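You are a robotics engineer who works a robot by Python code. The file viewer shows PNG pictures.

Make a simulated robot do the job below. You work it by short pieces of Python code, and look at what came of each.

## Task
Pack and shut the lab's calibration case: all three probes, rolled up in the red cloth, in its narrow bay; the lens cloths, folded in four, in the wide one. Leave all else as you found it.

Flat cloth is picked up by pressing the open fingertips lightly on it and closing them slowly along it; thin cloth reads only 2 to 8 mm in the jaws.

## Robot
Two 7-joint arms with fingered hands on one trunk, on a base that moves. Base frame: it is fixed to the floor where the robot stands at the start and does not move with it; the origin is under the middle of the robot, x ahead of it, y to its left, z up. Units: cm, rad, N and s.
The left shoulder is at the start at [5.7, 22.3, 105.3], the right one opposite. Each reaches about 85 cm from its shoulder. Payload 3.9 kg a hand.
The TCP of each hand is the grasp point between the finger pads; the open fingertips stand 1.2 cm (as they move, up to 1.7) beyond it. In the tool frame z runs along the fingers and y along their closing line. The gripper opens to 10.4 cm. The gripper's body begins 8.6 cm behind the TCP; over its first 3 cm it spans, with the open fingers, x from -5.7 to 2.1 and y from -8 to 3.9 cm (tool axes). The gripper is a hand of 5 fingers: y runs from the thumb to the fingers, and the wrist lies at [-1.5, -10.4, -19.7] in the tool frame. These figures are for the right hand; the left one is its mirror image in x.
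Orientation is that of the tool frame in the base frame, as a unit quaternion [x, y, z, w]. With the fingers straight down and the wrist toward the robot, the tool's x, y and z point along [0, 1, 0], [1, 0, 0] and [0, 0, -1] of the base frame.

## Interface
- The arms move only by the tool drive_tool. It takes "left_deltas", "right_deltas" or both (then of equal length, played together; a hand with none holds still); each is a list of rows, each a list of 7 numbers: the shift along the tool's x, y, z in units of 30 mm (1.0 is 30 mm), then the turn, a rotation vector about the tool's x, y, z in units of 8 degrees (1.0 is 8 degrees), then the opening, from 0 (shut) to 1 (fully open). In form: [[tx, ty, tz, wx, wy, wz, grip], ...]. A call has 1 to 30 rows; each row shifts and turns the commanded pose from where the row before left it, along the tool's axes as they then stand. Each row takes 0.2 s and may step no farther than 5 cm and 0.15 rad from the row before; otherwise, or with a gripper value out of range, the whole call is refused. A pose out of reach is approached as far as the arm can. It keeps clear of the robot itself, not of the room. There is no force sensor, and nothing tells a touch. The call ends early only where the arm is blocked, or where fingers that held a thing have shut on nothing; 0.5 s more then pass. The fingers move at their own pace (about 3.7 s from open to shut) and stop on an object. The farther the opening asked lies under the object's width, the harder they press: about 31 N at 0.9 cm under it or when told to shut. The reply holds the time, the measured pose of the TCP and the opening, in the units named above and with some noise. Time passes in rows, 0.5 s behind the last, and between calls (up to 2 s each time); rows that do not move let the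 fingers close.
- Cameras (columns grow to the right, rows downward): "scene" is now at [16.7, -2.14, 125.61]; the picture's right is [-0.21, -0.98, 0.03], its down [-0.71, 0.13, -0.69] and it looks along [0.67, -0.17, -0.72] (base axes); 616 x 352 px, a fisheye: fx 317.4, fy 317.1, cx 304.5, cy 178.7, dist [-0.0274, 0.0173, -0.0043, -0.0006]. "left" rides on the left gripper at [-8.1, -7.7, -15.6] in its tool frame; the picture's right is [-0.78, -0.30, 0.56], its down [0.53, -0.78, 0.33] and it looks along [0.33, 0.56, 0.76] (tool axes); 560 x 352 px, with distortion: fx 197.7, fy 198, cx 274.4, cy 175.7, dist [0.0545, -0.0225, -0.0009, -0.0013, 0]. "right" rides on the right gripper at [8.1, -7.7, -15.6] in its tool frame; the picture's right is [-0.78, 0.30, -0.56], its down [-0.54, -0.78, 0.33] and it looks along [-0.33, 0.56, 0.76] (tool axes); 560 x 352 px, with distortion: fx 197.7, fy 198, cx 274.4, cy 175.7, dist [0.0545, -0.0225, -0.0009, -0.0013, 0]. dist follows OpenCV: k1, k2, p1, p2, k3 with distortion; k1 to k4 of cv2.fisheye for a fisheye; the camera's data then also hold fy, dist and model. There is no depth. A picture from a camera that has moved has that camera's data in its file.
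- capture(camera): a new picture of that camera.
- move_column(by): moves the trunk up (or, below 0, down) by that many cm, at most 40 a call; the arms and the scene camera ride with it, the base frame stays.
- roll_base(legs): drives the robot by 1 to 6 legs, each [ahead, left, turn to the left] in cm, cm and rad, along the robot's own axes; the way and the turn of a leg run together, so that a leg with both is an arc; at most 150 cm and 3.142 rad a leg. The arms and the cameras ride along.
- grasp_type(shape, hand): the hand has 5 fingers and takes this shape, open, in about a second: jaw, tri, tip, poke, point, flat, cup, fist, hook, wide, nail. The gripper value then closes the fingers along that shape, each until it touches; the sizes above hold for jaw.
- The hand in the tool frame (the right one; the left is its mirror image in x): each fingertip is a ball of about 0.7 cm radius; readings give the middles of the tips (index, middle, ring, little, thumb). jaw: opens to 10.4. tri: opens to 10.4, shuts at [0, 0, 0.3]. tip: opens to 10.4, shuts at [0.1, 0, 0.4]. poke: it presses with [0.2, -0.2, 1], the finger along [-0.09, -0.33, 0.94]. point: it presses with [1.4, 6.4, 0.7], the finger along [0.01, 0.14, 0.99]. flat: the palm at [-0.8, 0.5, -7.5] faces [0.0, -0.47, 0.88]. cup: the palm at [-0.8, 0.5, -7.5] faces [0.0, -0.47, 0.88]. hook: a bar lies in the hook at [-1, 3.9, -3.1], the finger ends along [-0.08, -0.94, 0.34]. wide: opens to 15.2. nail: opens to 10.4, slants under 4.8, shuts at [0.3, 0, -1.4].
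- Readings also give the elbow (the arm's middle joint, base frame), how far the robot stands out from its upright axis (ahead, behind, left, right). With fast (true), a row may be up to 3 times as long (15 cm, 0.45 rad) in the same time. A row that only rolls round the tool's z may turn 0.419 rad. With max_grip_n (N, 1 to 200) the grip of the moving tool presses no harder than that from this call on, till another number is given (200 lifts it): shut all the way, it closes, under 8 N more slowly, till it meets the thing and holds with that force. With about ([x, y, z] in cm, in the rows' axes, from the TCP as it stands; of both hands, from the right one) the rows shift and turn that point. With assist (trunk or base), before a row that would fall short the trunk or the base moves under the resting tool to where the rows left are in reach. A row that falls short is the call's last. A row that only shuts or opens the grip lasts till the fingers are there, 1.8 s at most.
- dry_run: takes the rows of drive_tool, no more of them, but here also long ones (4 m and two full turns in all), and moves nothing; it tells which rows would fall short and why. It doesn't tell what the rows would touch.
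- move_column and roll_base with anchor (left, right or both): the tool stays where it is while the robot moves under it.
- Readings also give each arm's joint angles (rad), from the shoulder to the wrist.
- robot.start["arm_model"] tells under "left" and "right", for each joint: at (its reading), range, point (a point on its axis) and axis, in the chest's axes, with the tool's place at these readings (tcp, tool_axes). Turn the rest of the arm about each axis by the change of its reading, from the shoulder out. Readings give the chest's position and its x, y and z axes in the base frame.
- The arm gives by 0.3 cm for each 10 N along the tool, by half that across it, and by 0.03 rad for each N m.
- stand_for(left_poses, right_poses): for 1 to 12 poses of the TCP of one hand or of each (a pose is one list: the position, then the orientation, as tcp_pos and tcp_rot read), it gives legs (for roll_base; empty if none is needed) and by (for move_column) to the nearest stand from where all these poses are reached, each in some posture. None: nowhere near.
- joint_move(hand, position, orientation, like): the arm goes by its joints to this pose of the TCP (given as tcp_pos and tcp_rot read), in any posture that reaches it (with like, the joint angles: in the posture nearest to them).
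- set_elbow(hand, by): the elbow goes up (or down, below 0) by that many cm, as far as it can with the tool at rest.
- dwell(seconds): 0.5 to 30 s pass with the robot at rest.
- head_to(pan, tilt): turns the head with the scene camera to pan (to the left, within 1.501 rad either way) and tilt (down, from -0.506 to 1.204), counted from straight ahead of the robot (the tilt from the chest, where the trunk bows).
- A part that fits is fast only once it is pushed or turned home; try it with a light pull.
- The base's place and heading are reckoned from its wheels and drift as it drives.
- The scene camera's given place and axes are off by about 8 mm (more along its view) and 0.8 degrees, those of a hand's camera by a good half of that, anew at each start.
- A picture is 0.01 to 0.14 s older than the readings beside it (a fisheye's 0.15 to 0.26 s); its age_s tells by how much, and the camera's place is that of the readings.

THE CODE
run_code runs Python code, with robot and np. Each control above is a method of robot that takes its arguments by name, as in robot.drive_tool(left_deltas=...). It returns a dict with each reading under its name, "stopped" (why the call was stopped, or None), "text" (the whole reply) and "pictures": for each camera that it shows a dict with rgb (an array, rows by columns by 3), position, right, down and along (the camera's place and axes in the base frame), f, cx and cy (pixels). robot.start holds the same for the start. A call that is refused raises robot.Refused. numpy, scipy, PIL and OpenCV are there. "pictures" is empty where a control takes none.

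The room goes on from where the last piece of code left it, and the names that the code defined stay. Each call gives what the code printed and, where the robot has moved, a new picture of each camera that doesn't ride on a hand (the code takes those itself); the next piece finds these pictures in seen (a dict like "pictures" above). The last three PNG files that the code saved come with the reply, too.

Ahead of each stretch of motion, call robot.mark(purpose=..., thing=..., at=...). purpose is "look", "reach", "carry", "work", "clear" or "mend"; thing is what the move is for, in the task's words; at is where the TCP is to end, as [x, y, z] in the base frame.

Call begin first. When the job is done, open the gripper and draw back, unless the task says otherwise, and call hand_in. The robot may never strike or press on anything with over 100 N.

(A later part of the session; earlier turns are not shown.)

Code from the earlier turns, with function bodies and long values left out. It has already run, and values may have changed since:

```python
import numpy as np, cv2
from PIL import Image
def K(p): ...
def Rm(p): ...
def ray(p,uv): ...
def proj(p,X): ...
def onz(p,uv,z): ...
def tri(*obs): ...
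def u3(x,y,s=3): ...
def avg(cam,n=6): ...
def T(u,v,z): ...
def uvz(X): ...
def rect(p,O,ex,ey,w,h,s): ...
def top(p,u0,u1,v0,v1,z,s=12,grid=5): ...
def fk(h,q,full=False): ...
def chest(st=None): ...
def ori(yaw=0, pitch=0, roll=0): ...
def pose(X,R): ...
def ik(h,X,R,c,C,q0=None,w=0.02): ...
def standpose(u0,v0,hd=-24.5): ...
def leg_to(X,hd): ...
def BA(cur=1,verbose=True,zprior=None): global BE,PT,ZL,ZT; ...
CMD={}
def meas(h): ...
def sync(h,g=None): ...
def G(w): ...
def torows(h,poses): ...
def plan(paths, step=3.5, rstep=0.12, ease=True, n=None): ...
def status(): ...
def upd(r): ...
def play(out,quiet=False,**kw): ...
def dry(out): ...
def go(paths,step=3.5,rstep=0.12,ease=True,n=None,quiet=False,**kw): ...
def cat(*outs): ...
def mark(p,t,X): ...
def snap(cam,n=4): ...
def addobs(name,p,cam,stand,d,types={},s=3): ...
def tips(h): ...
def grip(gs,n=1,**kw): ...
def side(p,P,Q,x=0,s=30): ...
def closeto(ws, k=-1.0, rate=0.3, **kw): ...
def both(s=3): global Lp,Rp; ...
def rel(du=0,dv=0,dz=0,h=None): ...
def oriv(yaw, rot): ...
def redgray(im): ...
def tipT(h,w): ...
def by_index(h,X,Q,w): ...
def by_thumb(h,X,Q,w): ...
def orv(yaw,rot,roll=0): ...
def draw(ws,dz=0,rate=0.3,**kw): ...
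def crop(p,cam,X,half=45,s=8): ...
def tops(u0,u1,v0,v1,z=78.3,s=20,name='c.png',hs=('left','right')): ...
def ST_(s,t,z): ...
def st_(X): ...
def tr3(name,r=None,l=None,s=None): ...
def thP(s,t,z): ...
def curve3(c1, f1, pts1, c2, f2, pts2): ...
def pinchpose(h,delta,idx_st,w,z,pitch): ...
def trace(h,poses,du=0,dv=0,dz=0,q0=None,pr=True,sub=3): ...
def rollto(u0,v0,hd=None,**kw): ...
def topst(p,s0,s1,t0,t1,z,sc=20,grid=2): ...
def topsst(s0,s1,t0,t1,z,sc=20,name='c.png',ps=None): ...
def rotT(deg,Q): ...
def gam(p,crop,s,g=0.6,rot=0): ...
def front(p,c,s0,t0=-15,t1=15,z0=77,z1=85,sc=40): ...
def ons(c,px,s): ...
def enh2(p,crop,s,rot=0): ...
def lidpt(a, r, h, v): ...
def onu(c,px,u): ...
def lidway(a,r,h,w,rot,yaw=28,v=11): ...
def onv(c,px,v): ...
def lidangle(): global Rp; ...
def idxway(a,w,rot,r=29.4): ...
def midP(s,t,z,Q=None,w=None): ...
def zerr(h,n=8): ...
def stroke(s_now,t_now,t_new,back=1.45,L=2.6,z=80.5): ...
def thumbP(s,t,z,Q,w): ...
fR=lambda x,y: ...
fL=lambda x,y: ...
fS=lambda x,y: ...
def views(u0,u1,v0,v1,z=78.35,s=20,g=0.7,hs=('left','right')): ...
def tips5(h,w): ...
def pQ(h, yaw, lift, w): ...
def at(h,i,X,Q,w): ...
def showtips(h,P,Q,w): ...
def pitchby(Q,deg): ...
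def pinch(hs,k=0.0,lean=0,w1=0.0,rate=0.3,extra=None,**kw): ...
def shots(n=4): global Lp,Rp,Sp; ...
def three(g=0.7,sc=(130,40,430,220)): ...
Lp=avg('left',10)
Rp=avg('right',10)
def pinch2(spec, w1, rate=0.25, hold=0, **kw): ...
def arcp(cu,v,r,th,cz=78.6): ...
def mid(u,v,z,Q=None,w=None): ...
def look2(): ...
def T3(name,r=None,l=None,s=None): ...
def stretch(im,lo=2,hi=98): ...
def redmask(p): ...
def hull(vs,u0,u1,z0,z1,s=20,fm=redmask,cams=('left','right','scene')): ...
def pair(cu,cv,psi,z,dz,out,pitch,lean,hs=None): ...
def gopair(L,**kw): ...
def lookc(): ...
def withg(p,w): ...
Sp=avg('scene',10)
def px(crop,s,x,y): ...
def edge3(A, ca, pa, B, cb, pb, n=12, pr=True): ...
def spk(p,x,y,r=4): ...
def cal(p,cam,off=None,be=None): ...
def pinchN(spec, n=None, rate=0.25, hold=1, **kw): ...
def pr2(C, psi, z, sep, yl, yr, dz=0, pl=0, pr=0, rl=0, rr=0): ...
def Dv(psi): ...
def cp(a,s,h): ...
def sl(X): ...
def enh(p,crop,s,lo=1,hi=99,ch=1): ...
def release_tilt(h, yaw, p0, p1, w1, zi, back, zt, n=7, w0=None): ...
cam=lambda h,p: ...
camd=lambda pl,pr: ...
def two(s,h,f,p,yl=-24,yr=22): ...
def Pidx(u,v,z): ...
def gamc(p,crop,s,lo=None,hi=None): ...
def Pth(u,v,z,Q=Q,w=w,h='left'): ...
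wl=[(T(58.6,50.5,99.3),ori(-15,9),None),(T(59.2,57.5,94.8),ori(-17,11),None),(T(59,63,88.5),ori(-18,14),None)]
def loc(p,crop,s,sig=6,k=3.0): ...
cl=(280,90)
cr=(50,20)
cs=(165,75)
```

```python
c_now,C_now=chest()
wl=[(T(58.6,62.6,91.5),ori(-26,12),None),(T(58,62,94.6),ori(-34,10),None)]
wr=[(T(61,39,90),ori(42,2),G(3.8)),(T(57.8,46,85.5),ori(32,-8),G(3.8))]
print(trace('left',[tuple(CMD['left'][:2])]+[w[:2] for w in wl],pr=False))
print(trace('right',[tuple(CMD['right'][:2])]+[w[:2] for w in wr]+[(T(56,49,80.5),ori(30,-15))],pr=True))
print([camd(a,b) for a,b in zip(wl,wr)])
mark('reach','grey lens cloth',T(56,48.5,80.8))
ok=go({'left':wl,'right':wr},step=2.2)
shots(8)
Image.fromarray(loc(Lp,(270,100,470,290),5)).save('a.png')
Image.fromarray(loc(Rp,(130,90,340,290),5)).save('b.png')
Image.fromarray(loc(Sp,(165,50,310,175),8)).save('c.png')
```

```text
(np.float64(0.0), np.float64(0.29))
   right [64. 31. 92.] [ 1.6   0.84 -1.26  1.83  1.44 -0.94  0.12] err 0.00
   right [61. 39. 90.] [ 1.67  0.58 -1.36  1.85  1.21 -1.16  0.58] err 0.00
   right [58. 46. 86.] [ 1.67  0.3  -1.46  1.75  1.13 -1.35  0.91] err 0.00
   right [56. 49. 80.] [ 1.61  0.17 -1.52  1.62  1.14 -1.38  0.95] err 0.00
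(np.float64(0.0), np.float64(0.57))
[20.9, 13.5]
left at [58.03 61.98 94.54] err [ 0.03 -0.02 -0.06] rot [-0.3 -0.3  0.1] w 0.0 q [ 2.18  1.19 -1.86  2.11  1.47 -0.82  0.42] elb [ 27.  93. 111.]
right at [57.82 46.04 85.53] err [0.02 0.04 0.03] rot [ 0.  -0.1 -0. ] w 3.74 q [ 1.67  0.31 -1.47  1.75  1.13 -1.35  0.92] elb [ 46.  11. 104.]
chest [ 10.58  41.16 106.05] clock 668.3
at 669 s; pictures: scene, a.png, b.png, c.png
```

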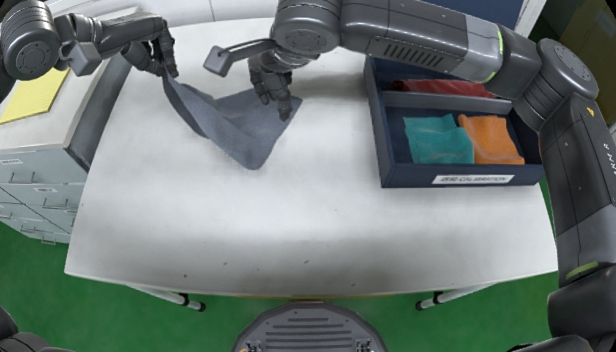

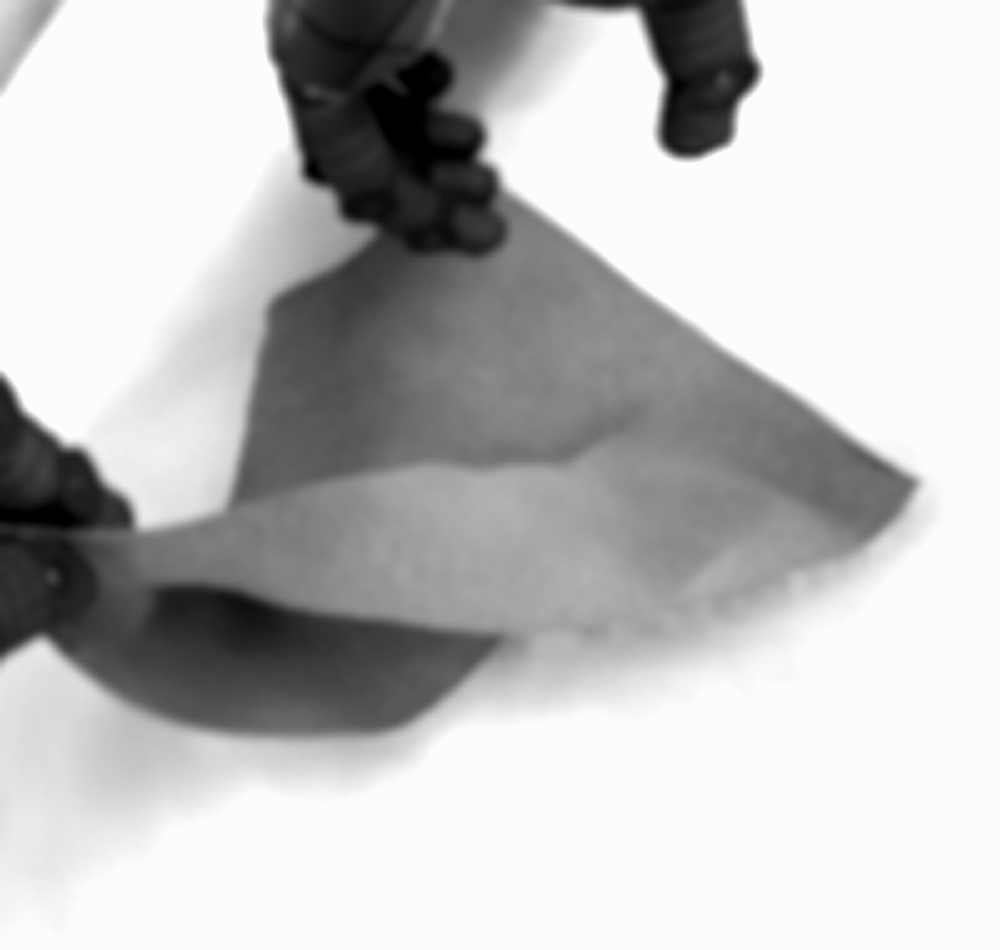

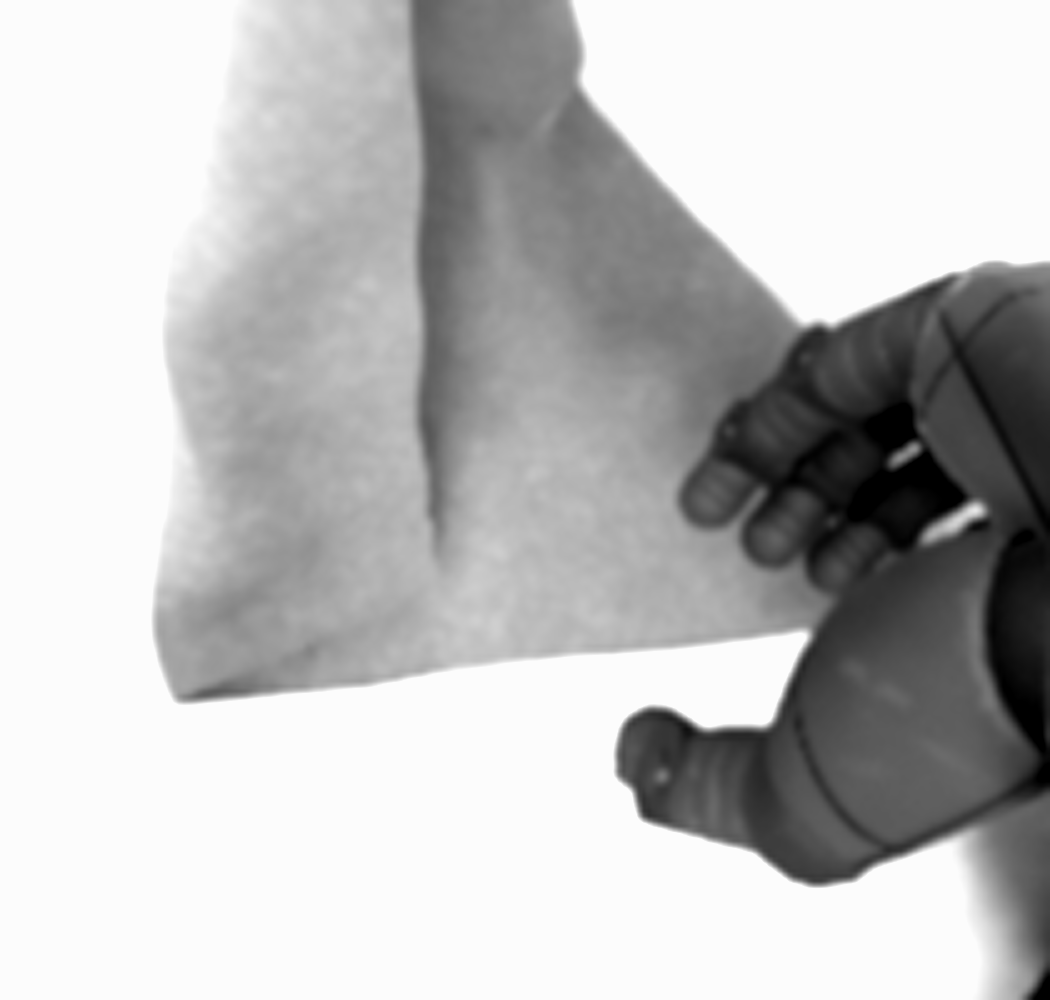

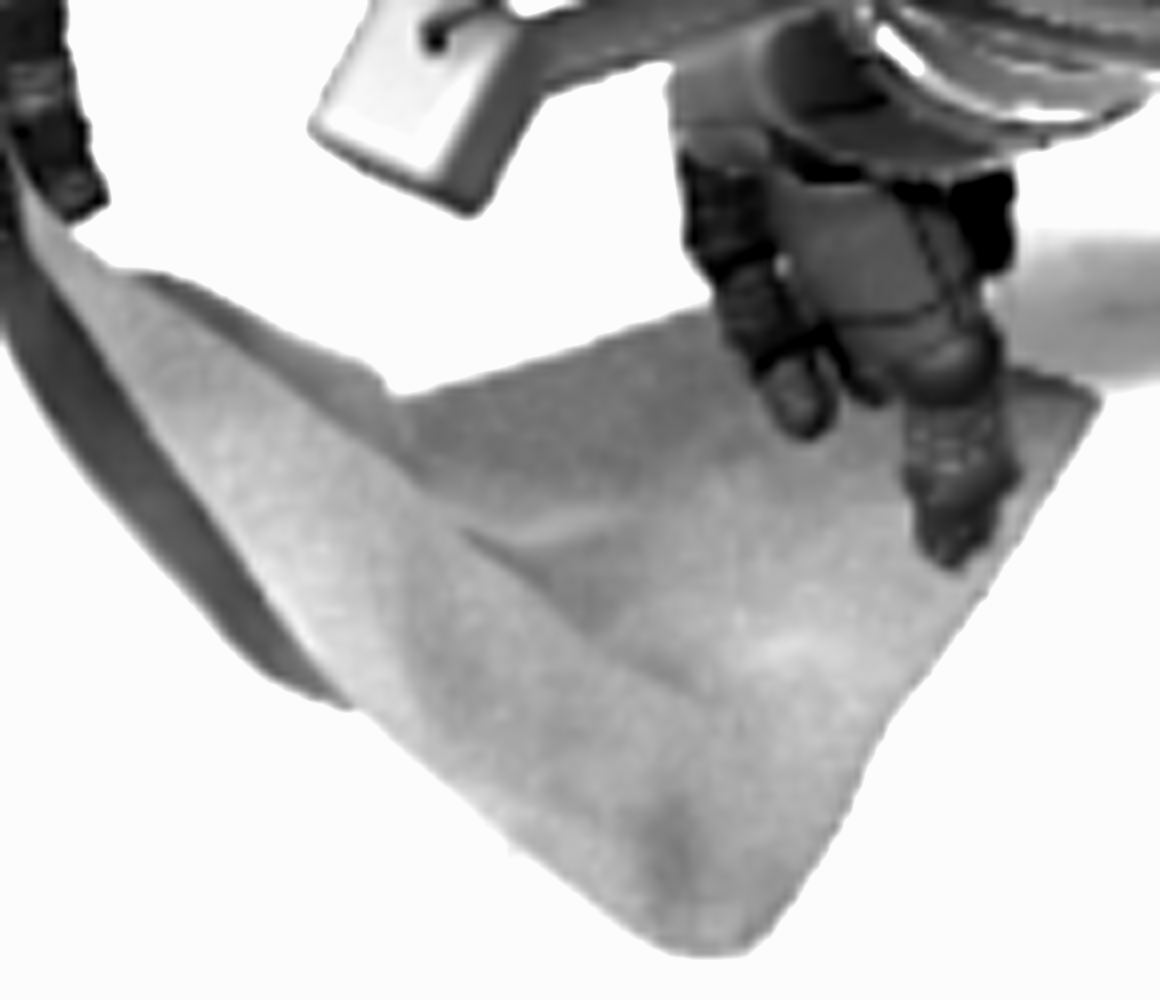

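```python
cl=(270,100); cr=(130,90); cs=(165,50)
C_=T3('C',r=px(cr,5,440,595),l=px(cl,5,655,400))
T3('foldend',r=px(cr,5,178,700),l=px(cl,5,922,481),s=px(cs,8,745,955))
pr_=[px(cr,5,*q) for q in((440,595),(435,530),(420,410),(420,250),(420,120),(412,0))]
print('with scene')
e=edge3(Rp,'right',pr_,Sp,'scene',[px(cs,8,*q) for q in((770,730),(715,700),(620,655),(540,585),(460,530),(420,480),(300,390),(140,285))],n=10)
print('with left')
e=edge3(Rp,'right',pr_,Lp,'left',[px(cl,5,*q) for q in((680,388),(655,400),(570,458),(480,468),(430,462),(330,482),(230,512),(140,532))],n=10)
T3('notch',r=px(cr,5,577,88),s=px(cs,8,397,402),l=px(cl,5,232,508))
T3('ridge',r=px(cr,5,490,200),s=px(cs,8,490,540))
print(uvz(Rp['position']),uvz(Lp['position']))
Image.fromarray(gamc(Rp,(150,10,330,250),5,50,170)).save('b.png')
```

```text
C [55.81 48.3  77.49] [1.0, 1.0]
foldend [49.57 49.15 78.97] [1.7, 1.4, 0.4]
with scene
    [54.9 48.7 79.7] [2.6, 1.7] 0.0
    [56.1 49.8 78.4] [0.1, 0.0] 0.04
    [56.3 51.3 79.6] [0.0, 0.0] 0.15
    [56.4 52.6 80.9] [0.1, 0.0] 0.25
    [56.3 53.6 83.1] [0.1, 0.0] 0.36
    [56.5 54.6 84.2] [0.0, 0.0] 0.44
    [56.3 55.2 86. ] [0.1, 0.1] 0.53
    [56.2 55.8 87.5] [0.0, 0.0] 0.61
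    [56.2 56.4 88.5] [0.2, 0.1] 0.68
    [56.1 56.9 89.5] [0.3, 0.1] 0.74
with left
    [55.5 48.3 78.2] [0.0, 0.0] 0.03
    [55.9 49.8 78.8] [0.0, 0.0] 0.12
    [56.3 51.3 79.5] [0.0, 0.0] 0.21
    [56.2 52.5 81.6] [0.1, 0.1] 0.28
    [56.1 53.5 83.4] [0.1, 0.1] 0.34
    [56.1 54.4 85.1] [0.1, 0.1] 0.41
    [56.  55.  86.8] [0.1, 0.0] 0.46
    [55.9 55.6 88. ] [0.1, 0.1] 0.51
    [56.  56.3 88.9] [0.1, 0.1] 0.57
    [55.9 56.8 89.8] [0.0, 0.0] 0.61
notch [62.98 57.81 82.5 ] [0.9, 2.2, 2.4]
ridge [62.09 56.93 77.75] [2.5, 1.7]
[ 48.84  49.96 102.11] [ 45.02  61.04 108.52]
at 669 s; pictures: b.png
```

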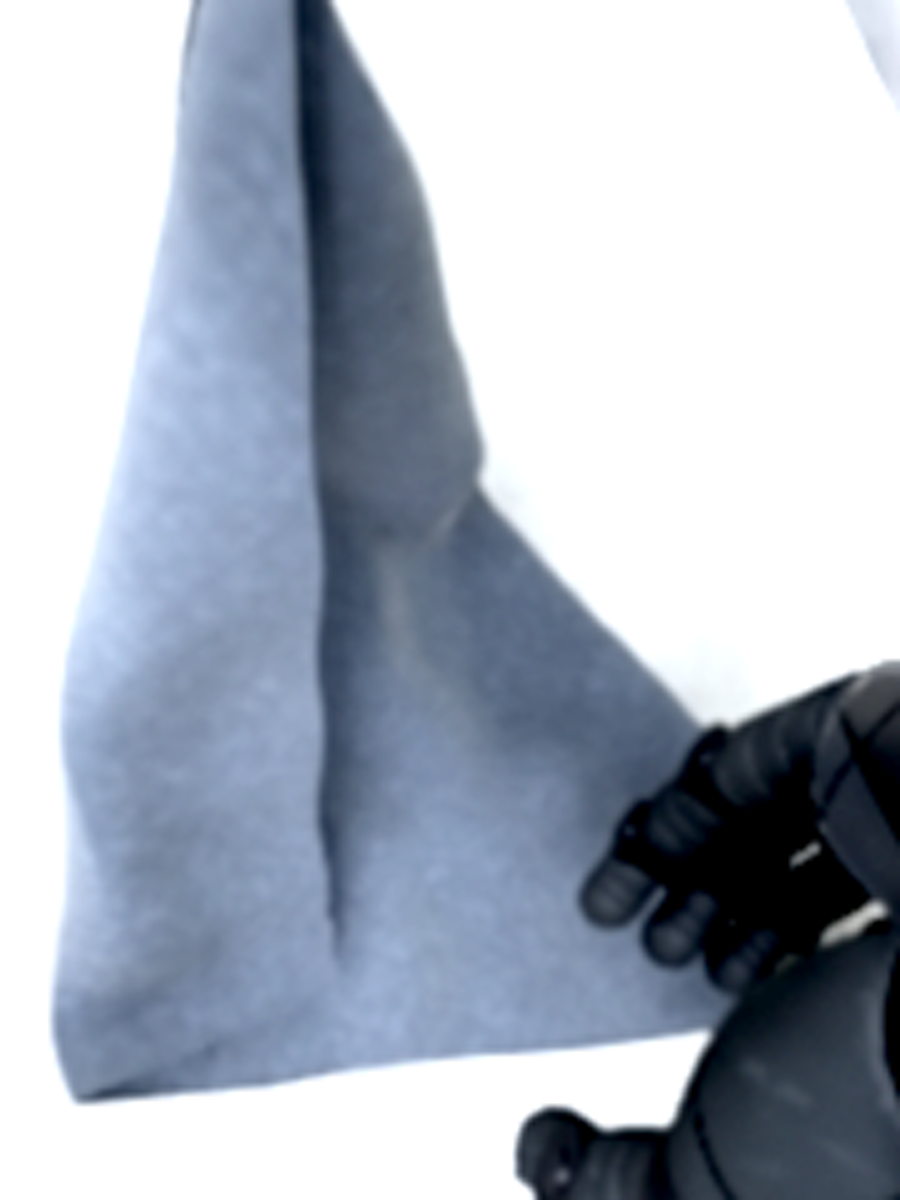

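```python
wl=[(T(57.6,59.5,98.3),ori(-30,9),None),(T(57,56.5,100.8),ori(-28,8),None)]
print(camd(wl[-1],CMD['right']))
ok=go({'left':wl},step=1.8)
shots(8)
Image.fromarray(loc(Lp,(260,100,460,290),5)).save('a.png')
Image.fromarray(loc(Rp,(110,40,340,280),4)).save('b.png')
Image.fromarray(loc(Sp,(165,50,310,185),8)).save('c.png')
```

```text
14.4
left at [ 57.04  56.45 100.69] err [ 0.04 -0.05 -0.11] rot [ 0.1  0.1 -0.3] w 0.0 q [ 2.32  0.99 -1.8   2.11  1.49 -1.01  0.73] elb [ 31.  90. 116.]
right at [57.83 46.02 85.48] err [ 0.03  0.02 -0.02] rot [ 0.2 -0.  -0. ] w 3.74 q [ 1.67  0.3  -1.47  1.75  1.13 -1.34  0.92] elb [ 46.  11. 104.]
chest [ 10.57  41.08 106.12] clock 672.9
at 674 s; pictures: scene, a.png, b.png, c.png
```

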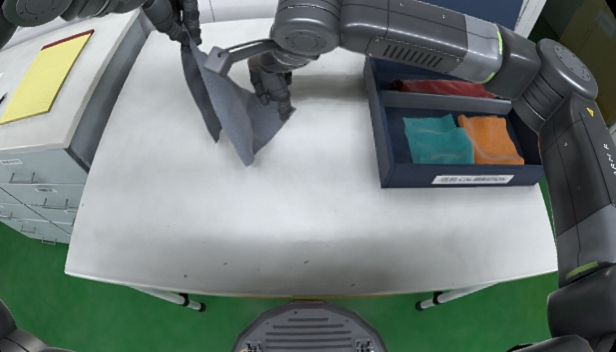

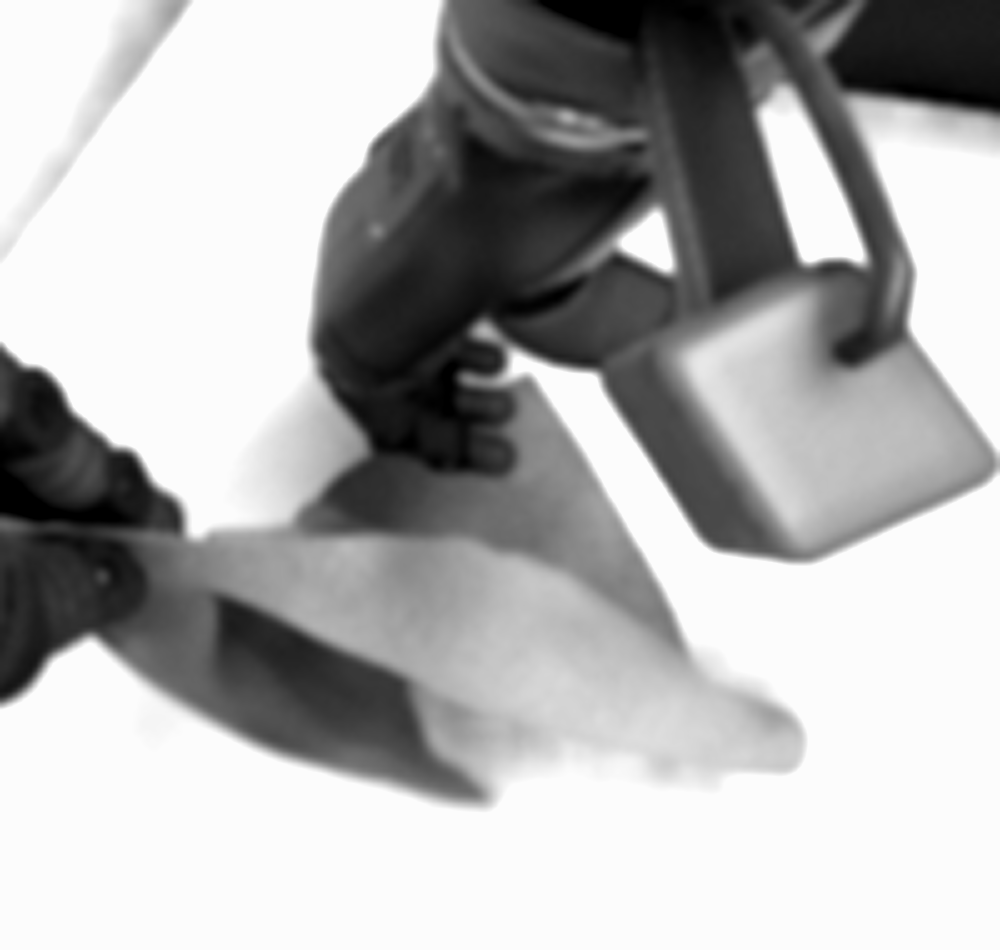

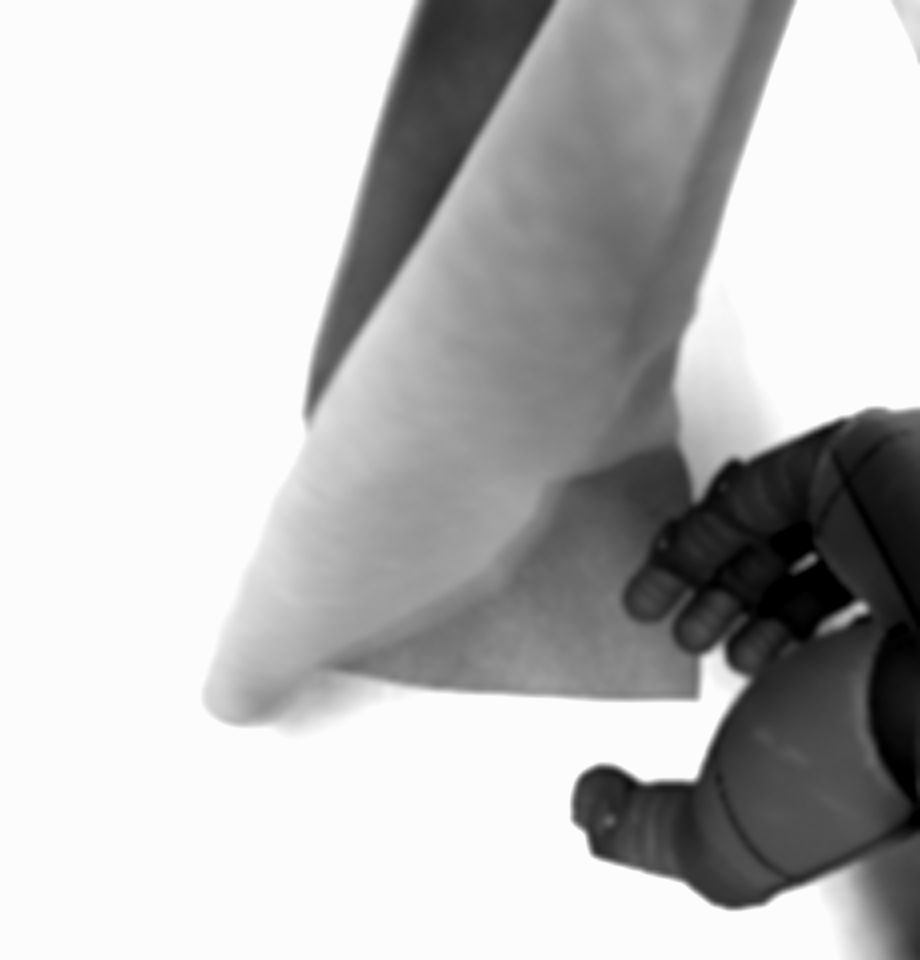

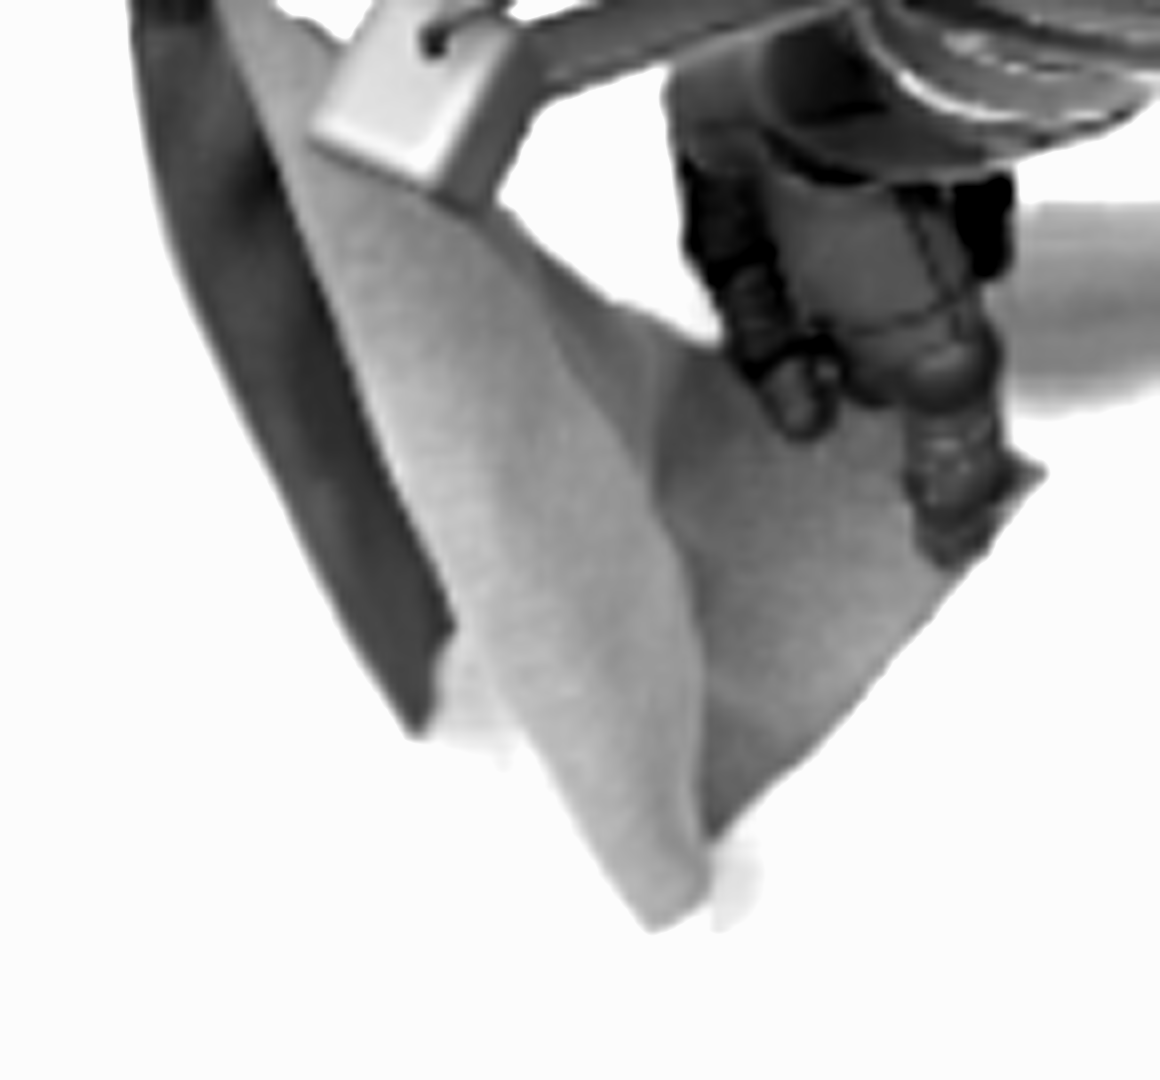

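```python
shots(16)
Image.fromarray(loc(Rp,(150,100,300,240),8)).save('b.png')
Image.fromarray(loc(Lp,(320,170,440,275),9)).save('a.png')
Image.fromarray(loc(Sp,(205,80,295,175),11)).save('c.png')
cl=(260,100); cr=(110,40); cs=(165,50)
T3('tip',r=px(cr,4,215,710),l=px(cl,5,800,760),s=px(cs,8,655,932))
T3('B',r=px(cr,4,308,422),l=px(cl,5,492,802),s=px(cs,8,418,740))
T3('D',r=px(cr,4,698,698),l=px(cl,5,528,374),s=px(cs,8,1046,472))
pr_=[px(cr,4,*q) for q in((270,715),(320,660),(400,620),(490,565),(550,485),(600,400),(640,300),(690,170),(750,0))]
print('with scene')
e=edge3(Rp,'right',pr_,Sp,'scene',[px(cs,8,*q) for q in((710,890),(700,830),(697,750),(702,660),(685,560),(650,470),(570,360),(480,230),(330,80))],n=12)
print('with left')
e=edge3(Rp,'right',pr_,Lp,'left',[px(cl,5,*q) for q in((790,715),(690,665),(620,610),(550,565),(460,540),(330,535),(200,540))],n=12)
```

```text
tip [49.79 50.58 79.93] [3.9, 1.2, 2.5]
B [55.73 56.96 78.54] [1.9, 0.6, 1.6]
D [63.29 42.93 78.49] [0.9, 0.4, 1.0]
with scene
    [50.6 49.6 83. ] [0.0, 0.0] 0.09
    [52.8 50.3 80. ] [0.0, 0.0] 0.1
    [54.6 50.2 81. ] [0.0, 0.0] 0.2
    [56.4 50.4 82.3] [0.0, 0.0] 0.31
    [59.9 51.3 79.7] [0.0, 0.0] 0.37
    [58.9 52.  85.8] [0.0, 0.0] 0.54
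    [60.8 53.2 86. ] [0.0, 0.0] 0.63
    [58.5 53.3 91.2] [0.1, 0.0] 0.76
    [59.7 54.4 91.5] [0.1, 0.0] 0.83
    [61.3 55.7 91.6] [0.1, 0.1] 0.91
    [63.3 57.3 91.5] [0.1, 0.1] 0.99
    [57.4 54.9 96.6] [3.6, 1.3] 1.0
with left
    [50.9 49.6 80.4] [0.0, 0.0] 0.04
    [52.  50.2 84.2] [0.0, 0.0] 0.17
    [53.2 50.2 86. ] [0.1, 0.1] 0.29
    [54.2 50.2 87.9] [0.0, 0.0] 0.4
    [54.7 50.7 90.2] [0.2, 0.1] 0.49
    [55.  51.2 92. ] [0.0, 0.0] 0.57
    [55.5 51.8 93.2] [0.0, 0.0] 0.64
    [55.5 52.3 94.6] [0.0, 0.0] 0.7
    [55.4 52.7 95.8] [0.0, 0.0] 0.74
    [55.4 53.  96.8] [0.0, 0.0] 0.78
    [55.3 53.3 97.6] [0.0, 0.0] 0.82
    [55.3 53.6 98.2] [0.1, 0.0] 0.85
at 678 s; pictures: b.png, a.png, c.png
```

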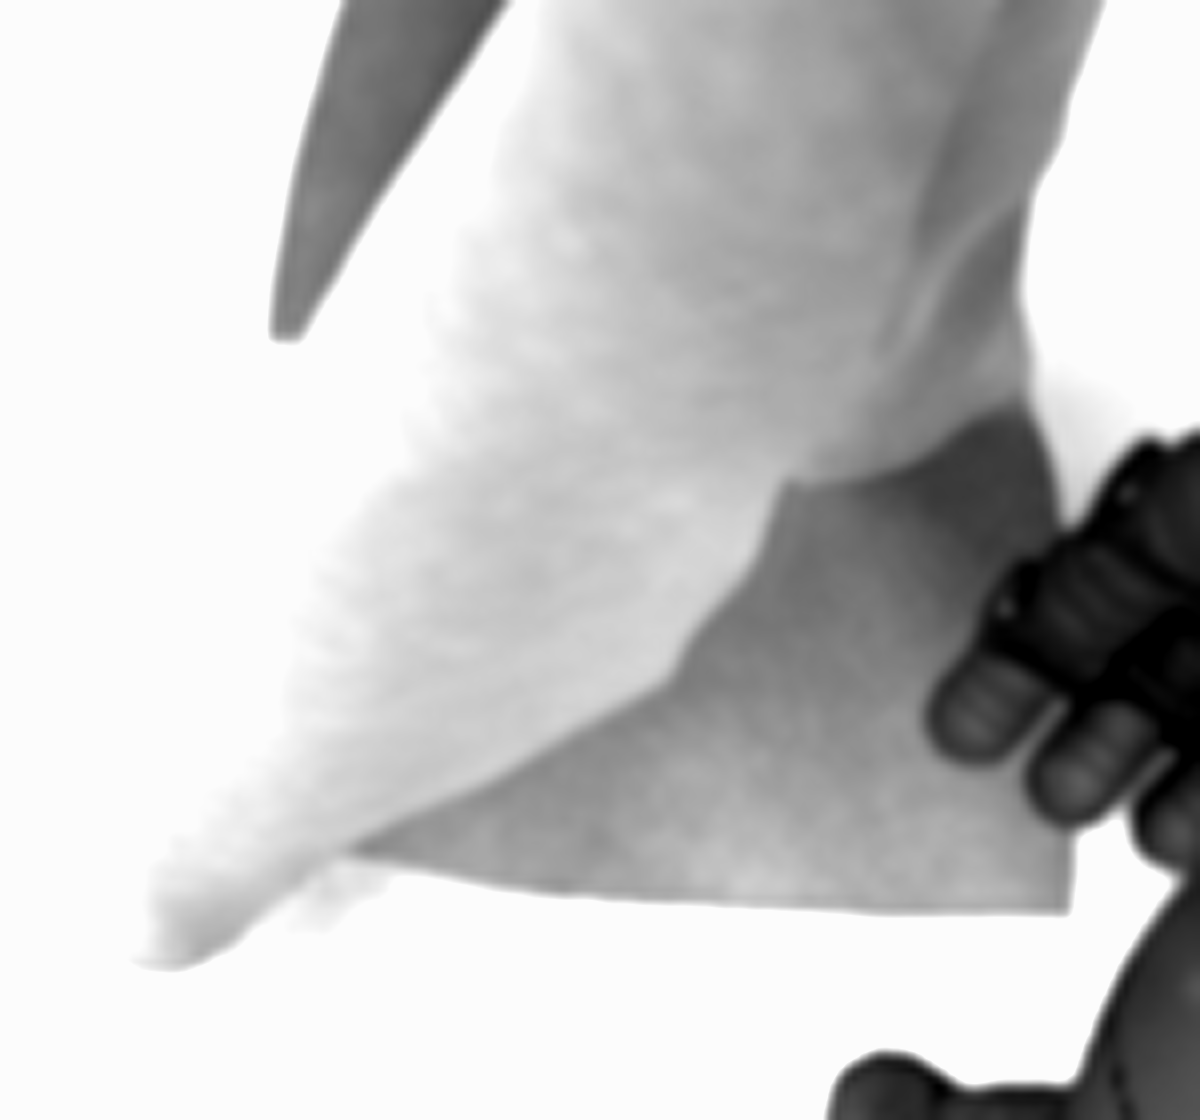

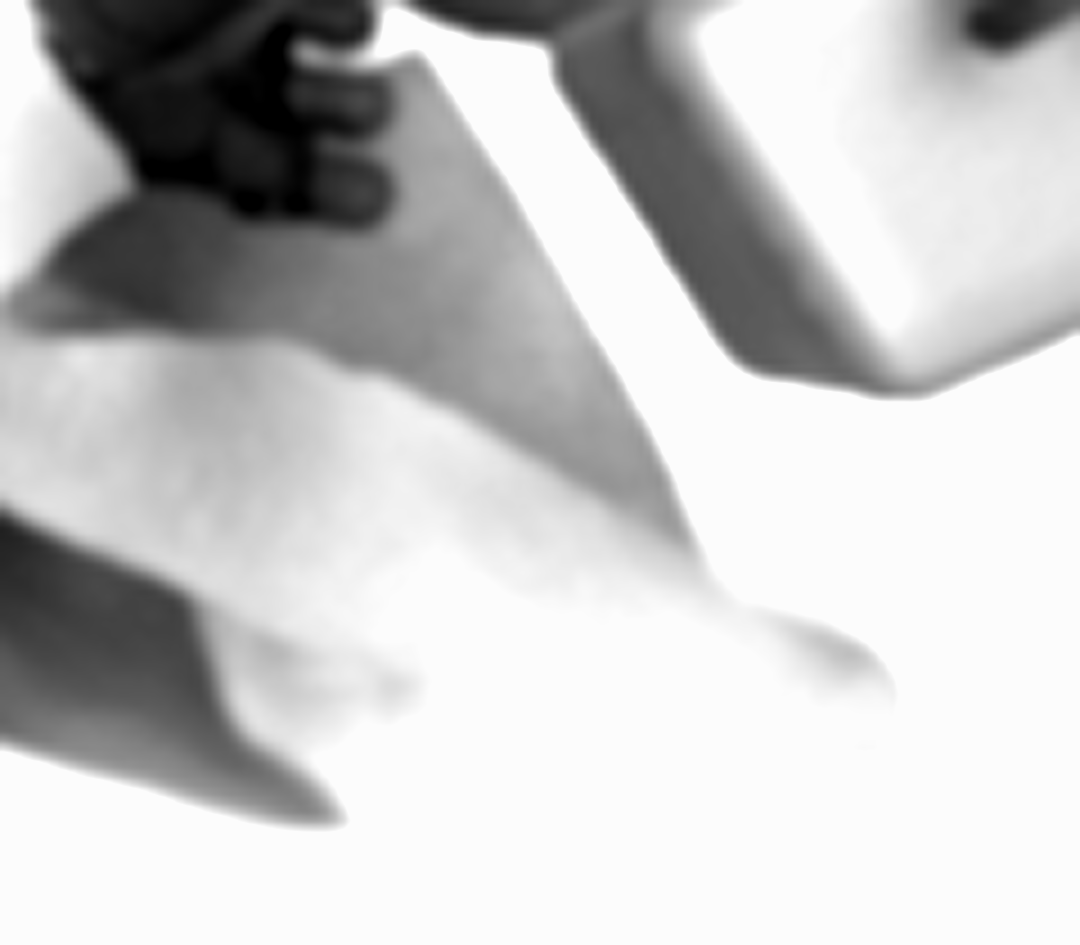

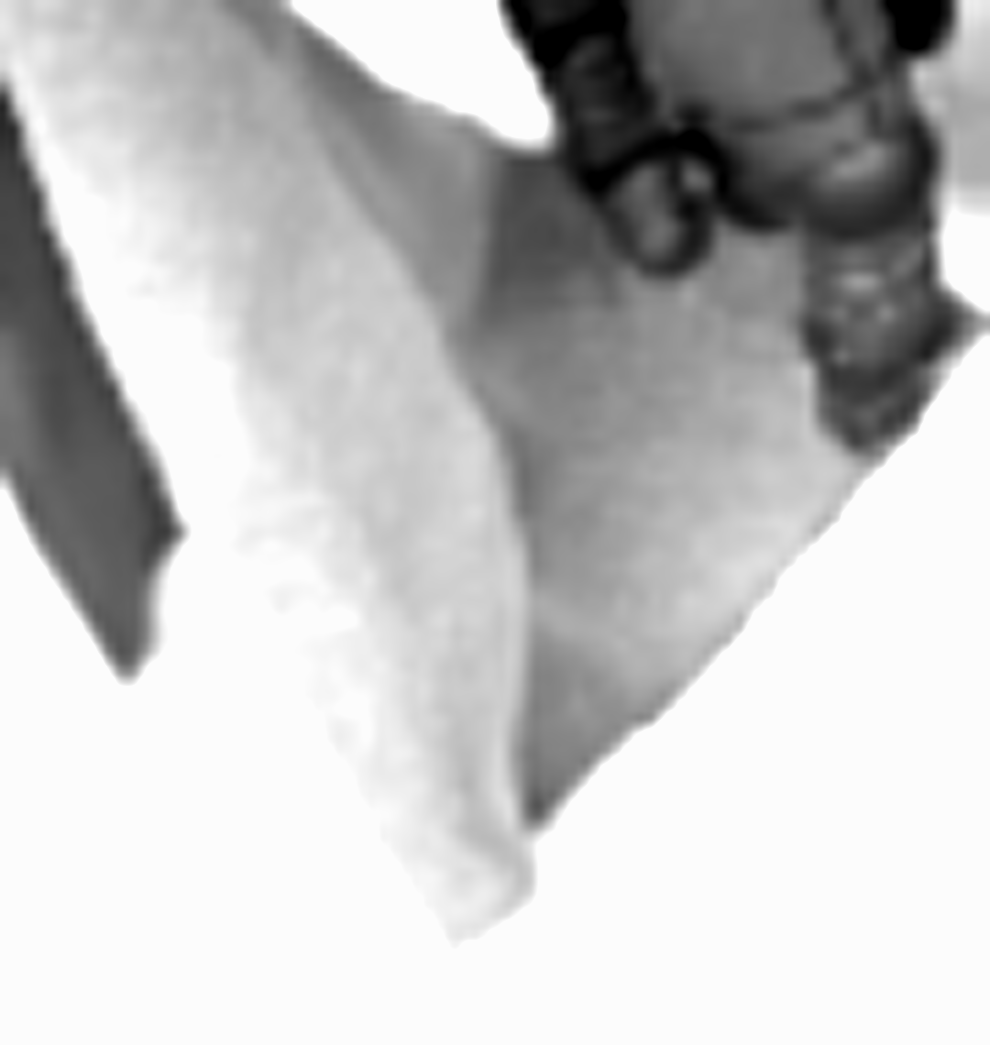

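```python
wl=[(T(56.5,55.8,104),ori(-36,6),None),(T(56,55,106.5),ori(-44,4),None)]
c_now,C_now=chest(); print(trace('left',[tuple(CMD['left'][:2])]+[w[:2] for w in wl],pr=False), camd(wl[-1],CMD['right']))
ok=go({'left':wl},step=1.6)
shots(10)
Image.fromarray(gamc(Lp,(260,120,460,310),5,20,215)).save('a.png')
Image.fromarray(gamc(Rp,(110,20,350,280),4,20,215)).save('b.png')
Image.fromarray(gamc(Sp,(165,20,310,165),7,20,215)).save('c.png')
```

```text
(np.float64(0.0), np.float64(0.4)) 20.8
left at [ 56.03  54.93 106.48] err [ 0.03 -0.07 -0.02] rot [-0.2  0.1  0.1] w 0.0 q [ 2.37  0.92 -1.7   1.91  1.88 -1.1   0.28] elb [ 32.  88. 118.]
right at [57.83 46.04 85.51] err [0.03 0.04 0.01] rot [ 0.2 -0.  -0. ] w 3.74 q [ 1.68  0.31 -1.46  1.76  1.13 -1.35  0.92] elb [ 46.  11. 104.]
chest [ 10.67  41.09 105.88] clock 681.4
at 683 s; pictures: scene, a.png, b.png, c.png
```

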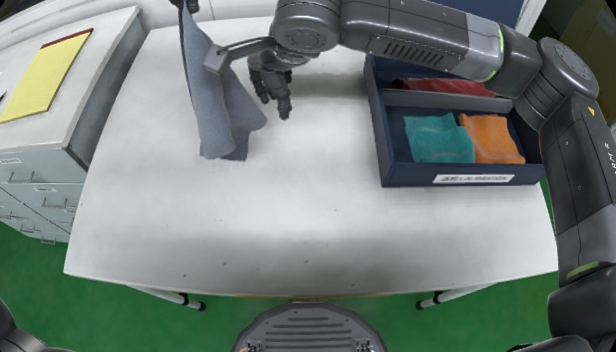

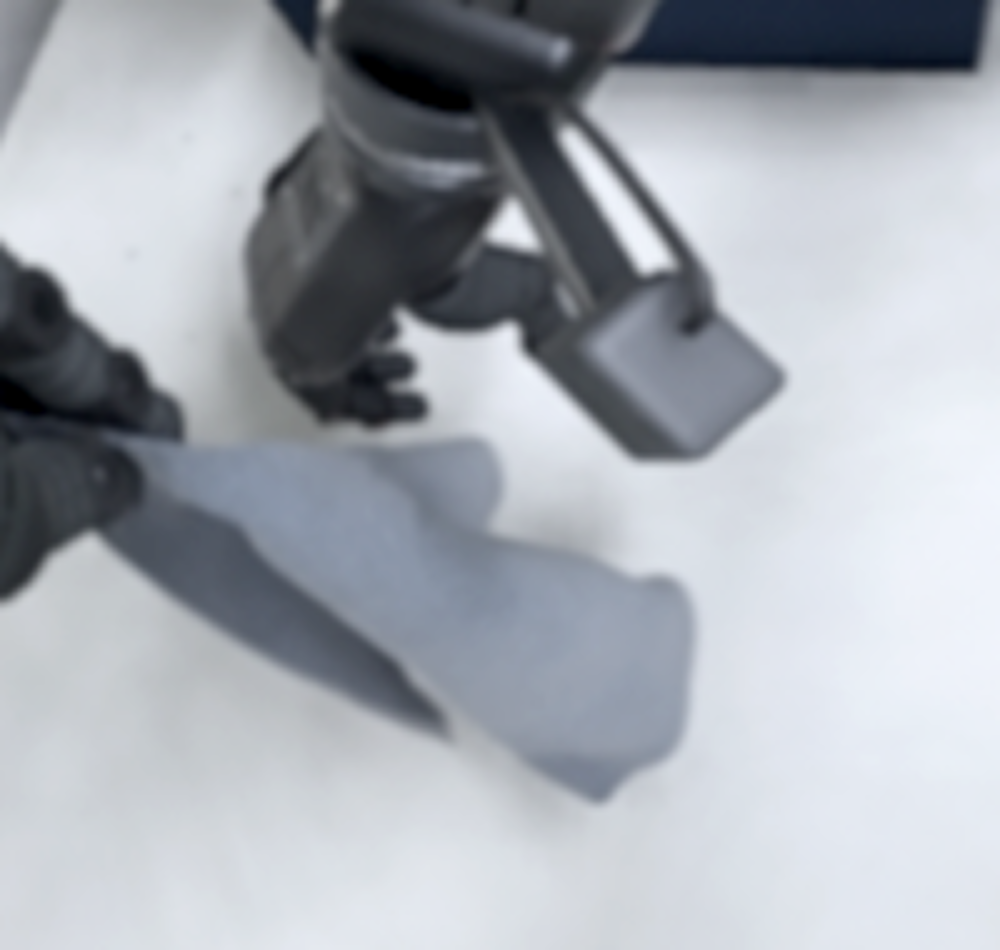

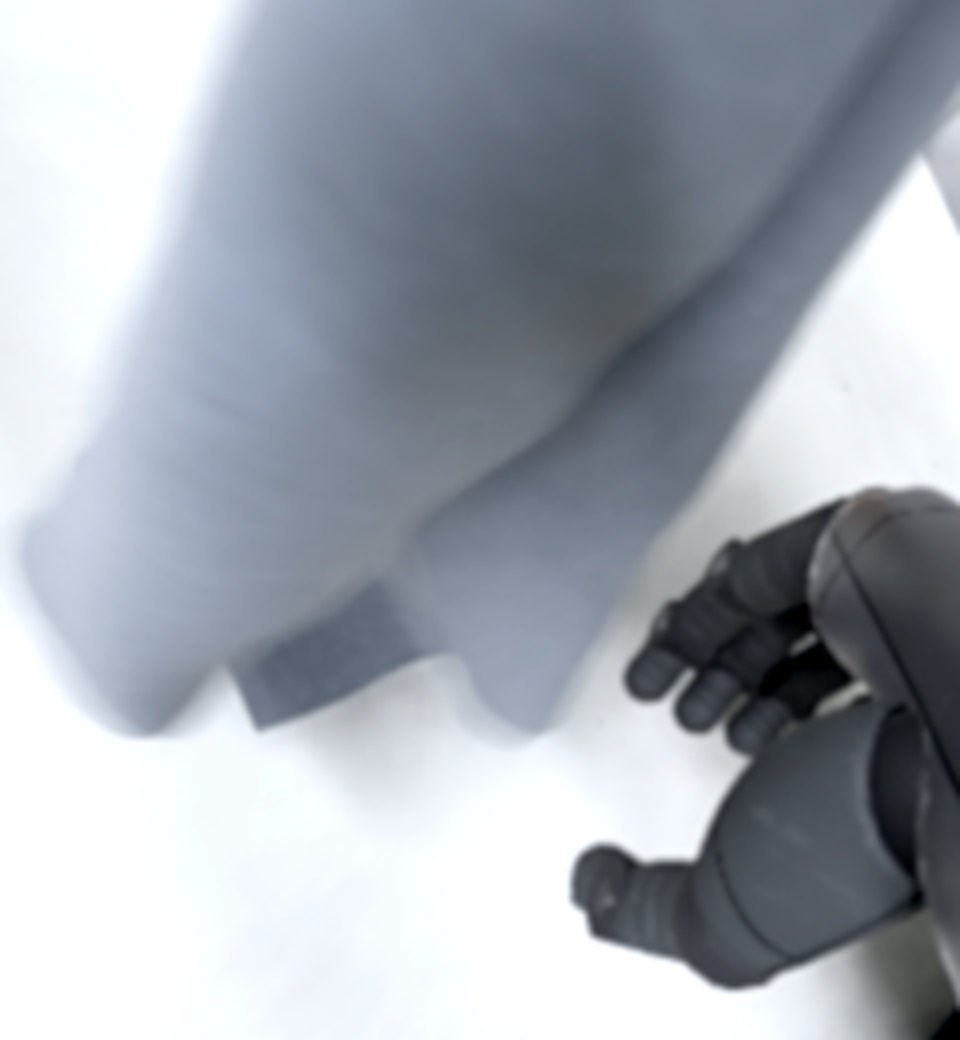

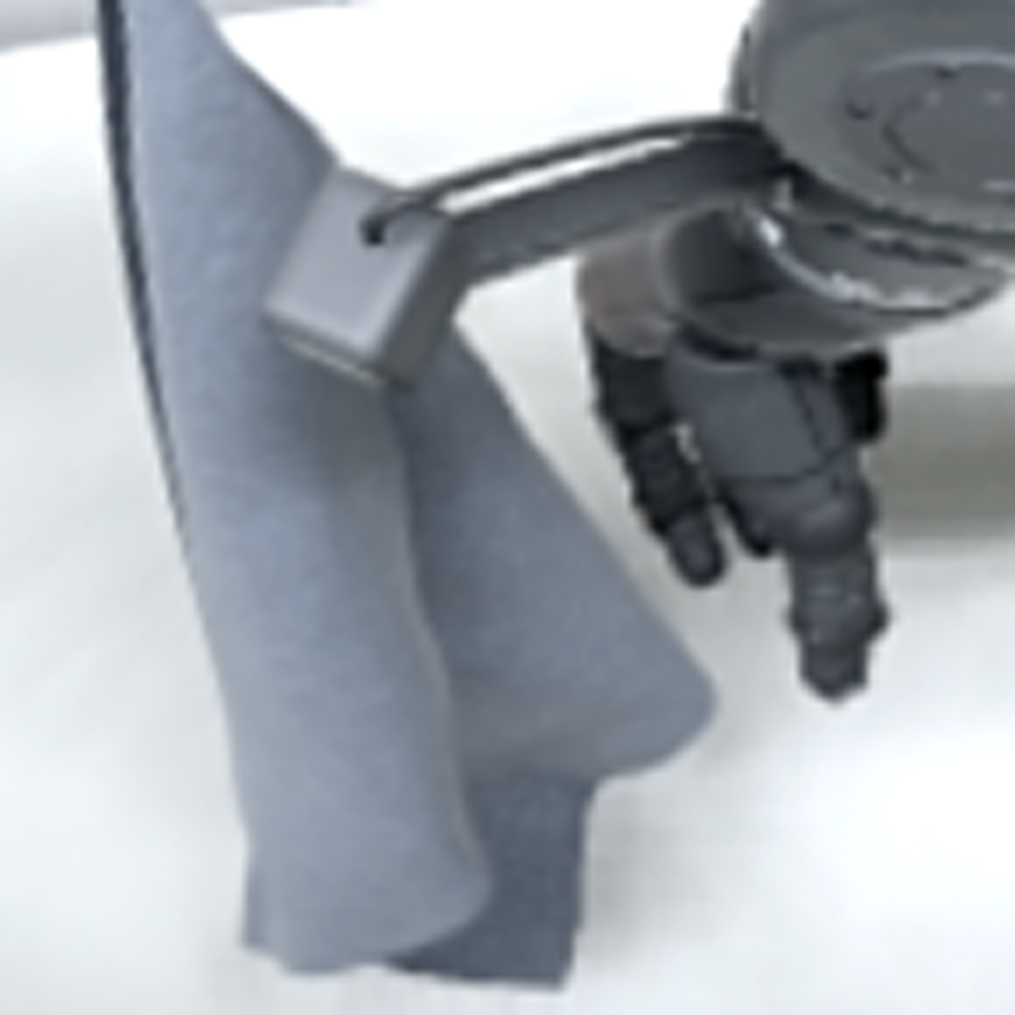

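```python
shots(10)
Image.fromarray(gamc(Lp,(260,170,440,310),6,20,215)).save('a.png')
Image.fromarray(gamc(Rp,(60,20,330,260),4,20,215)).save('b.png')
Image.fromarray(gamc(Sp,(165,0,310,175),6,20,215)).save('c.png')
```

```text
at 684 s; pictures: a.png, b.png, c.png
```

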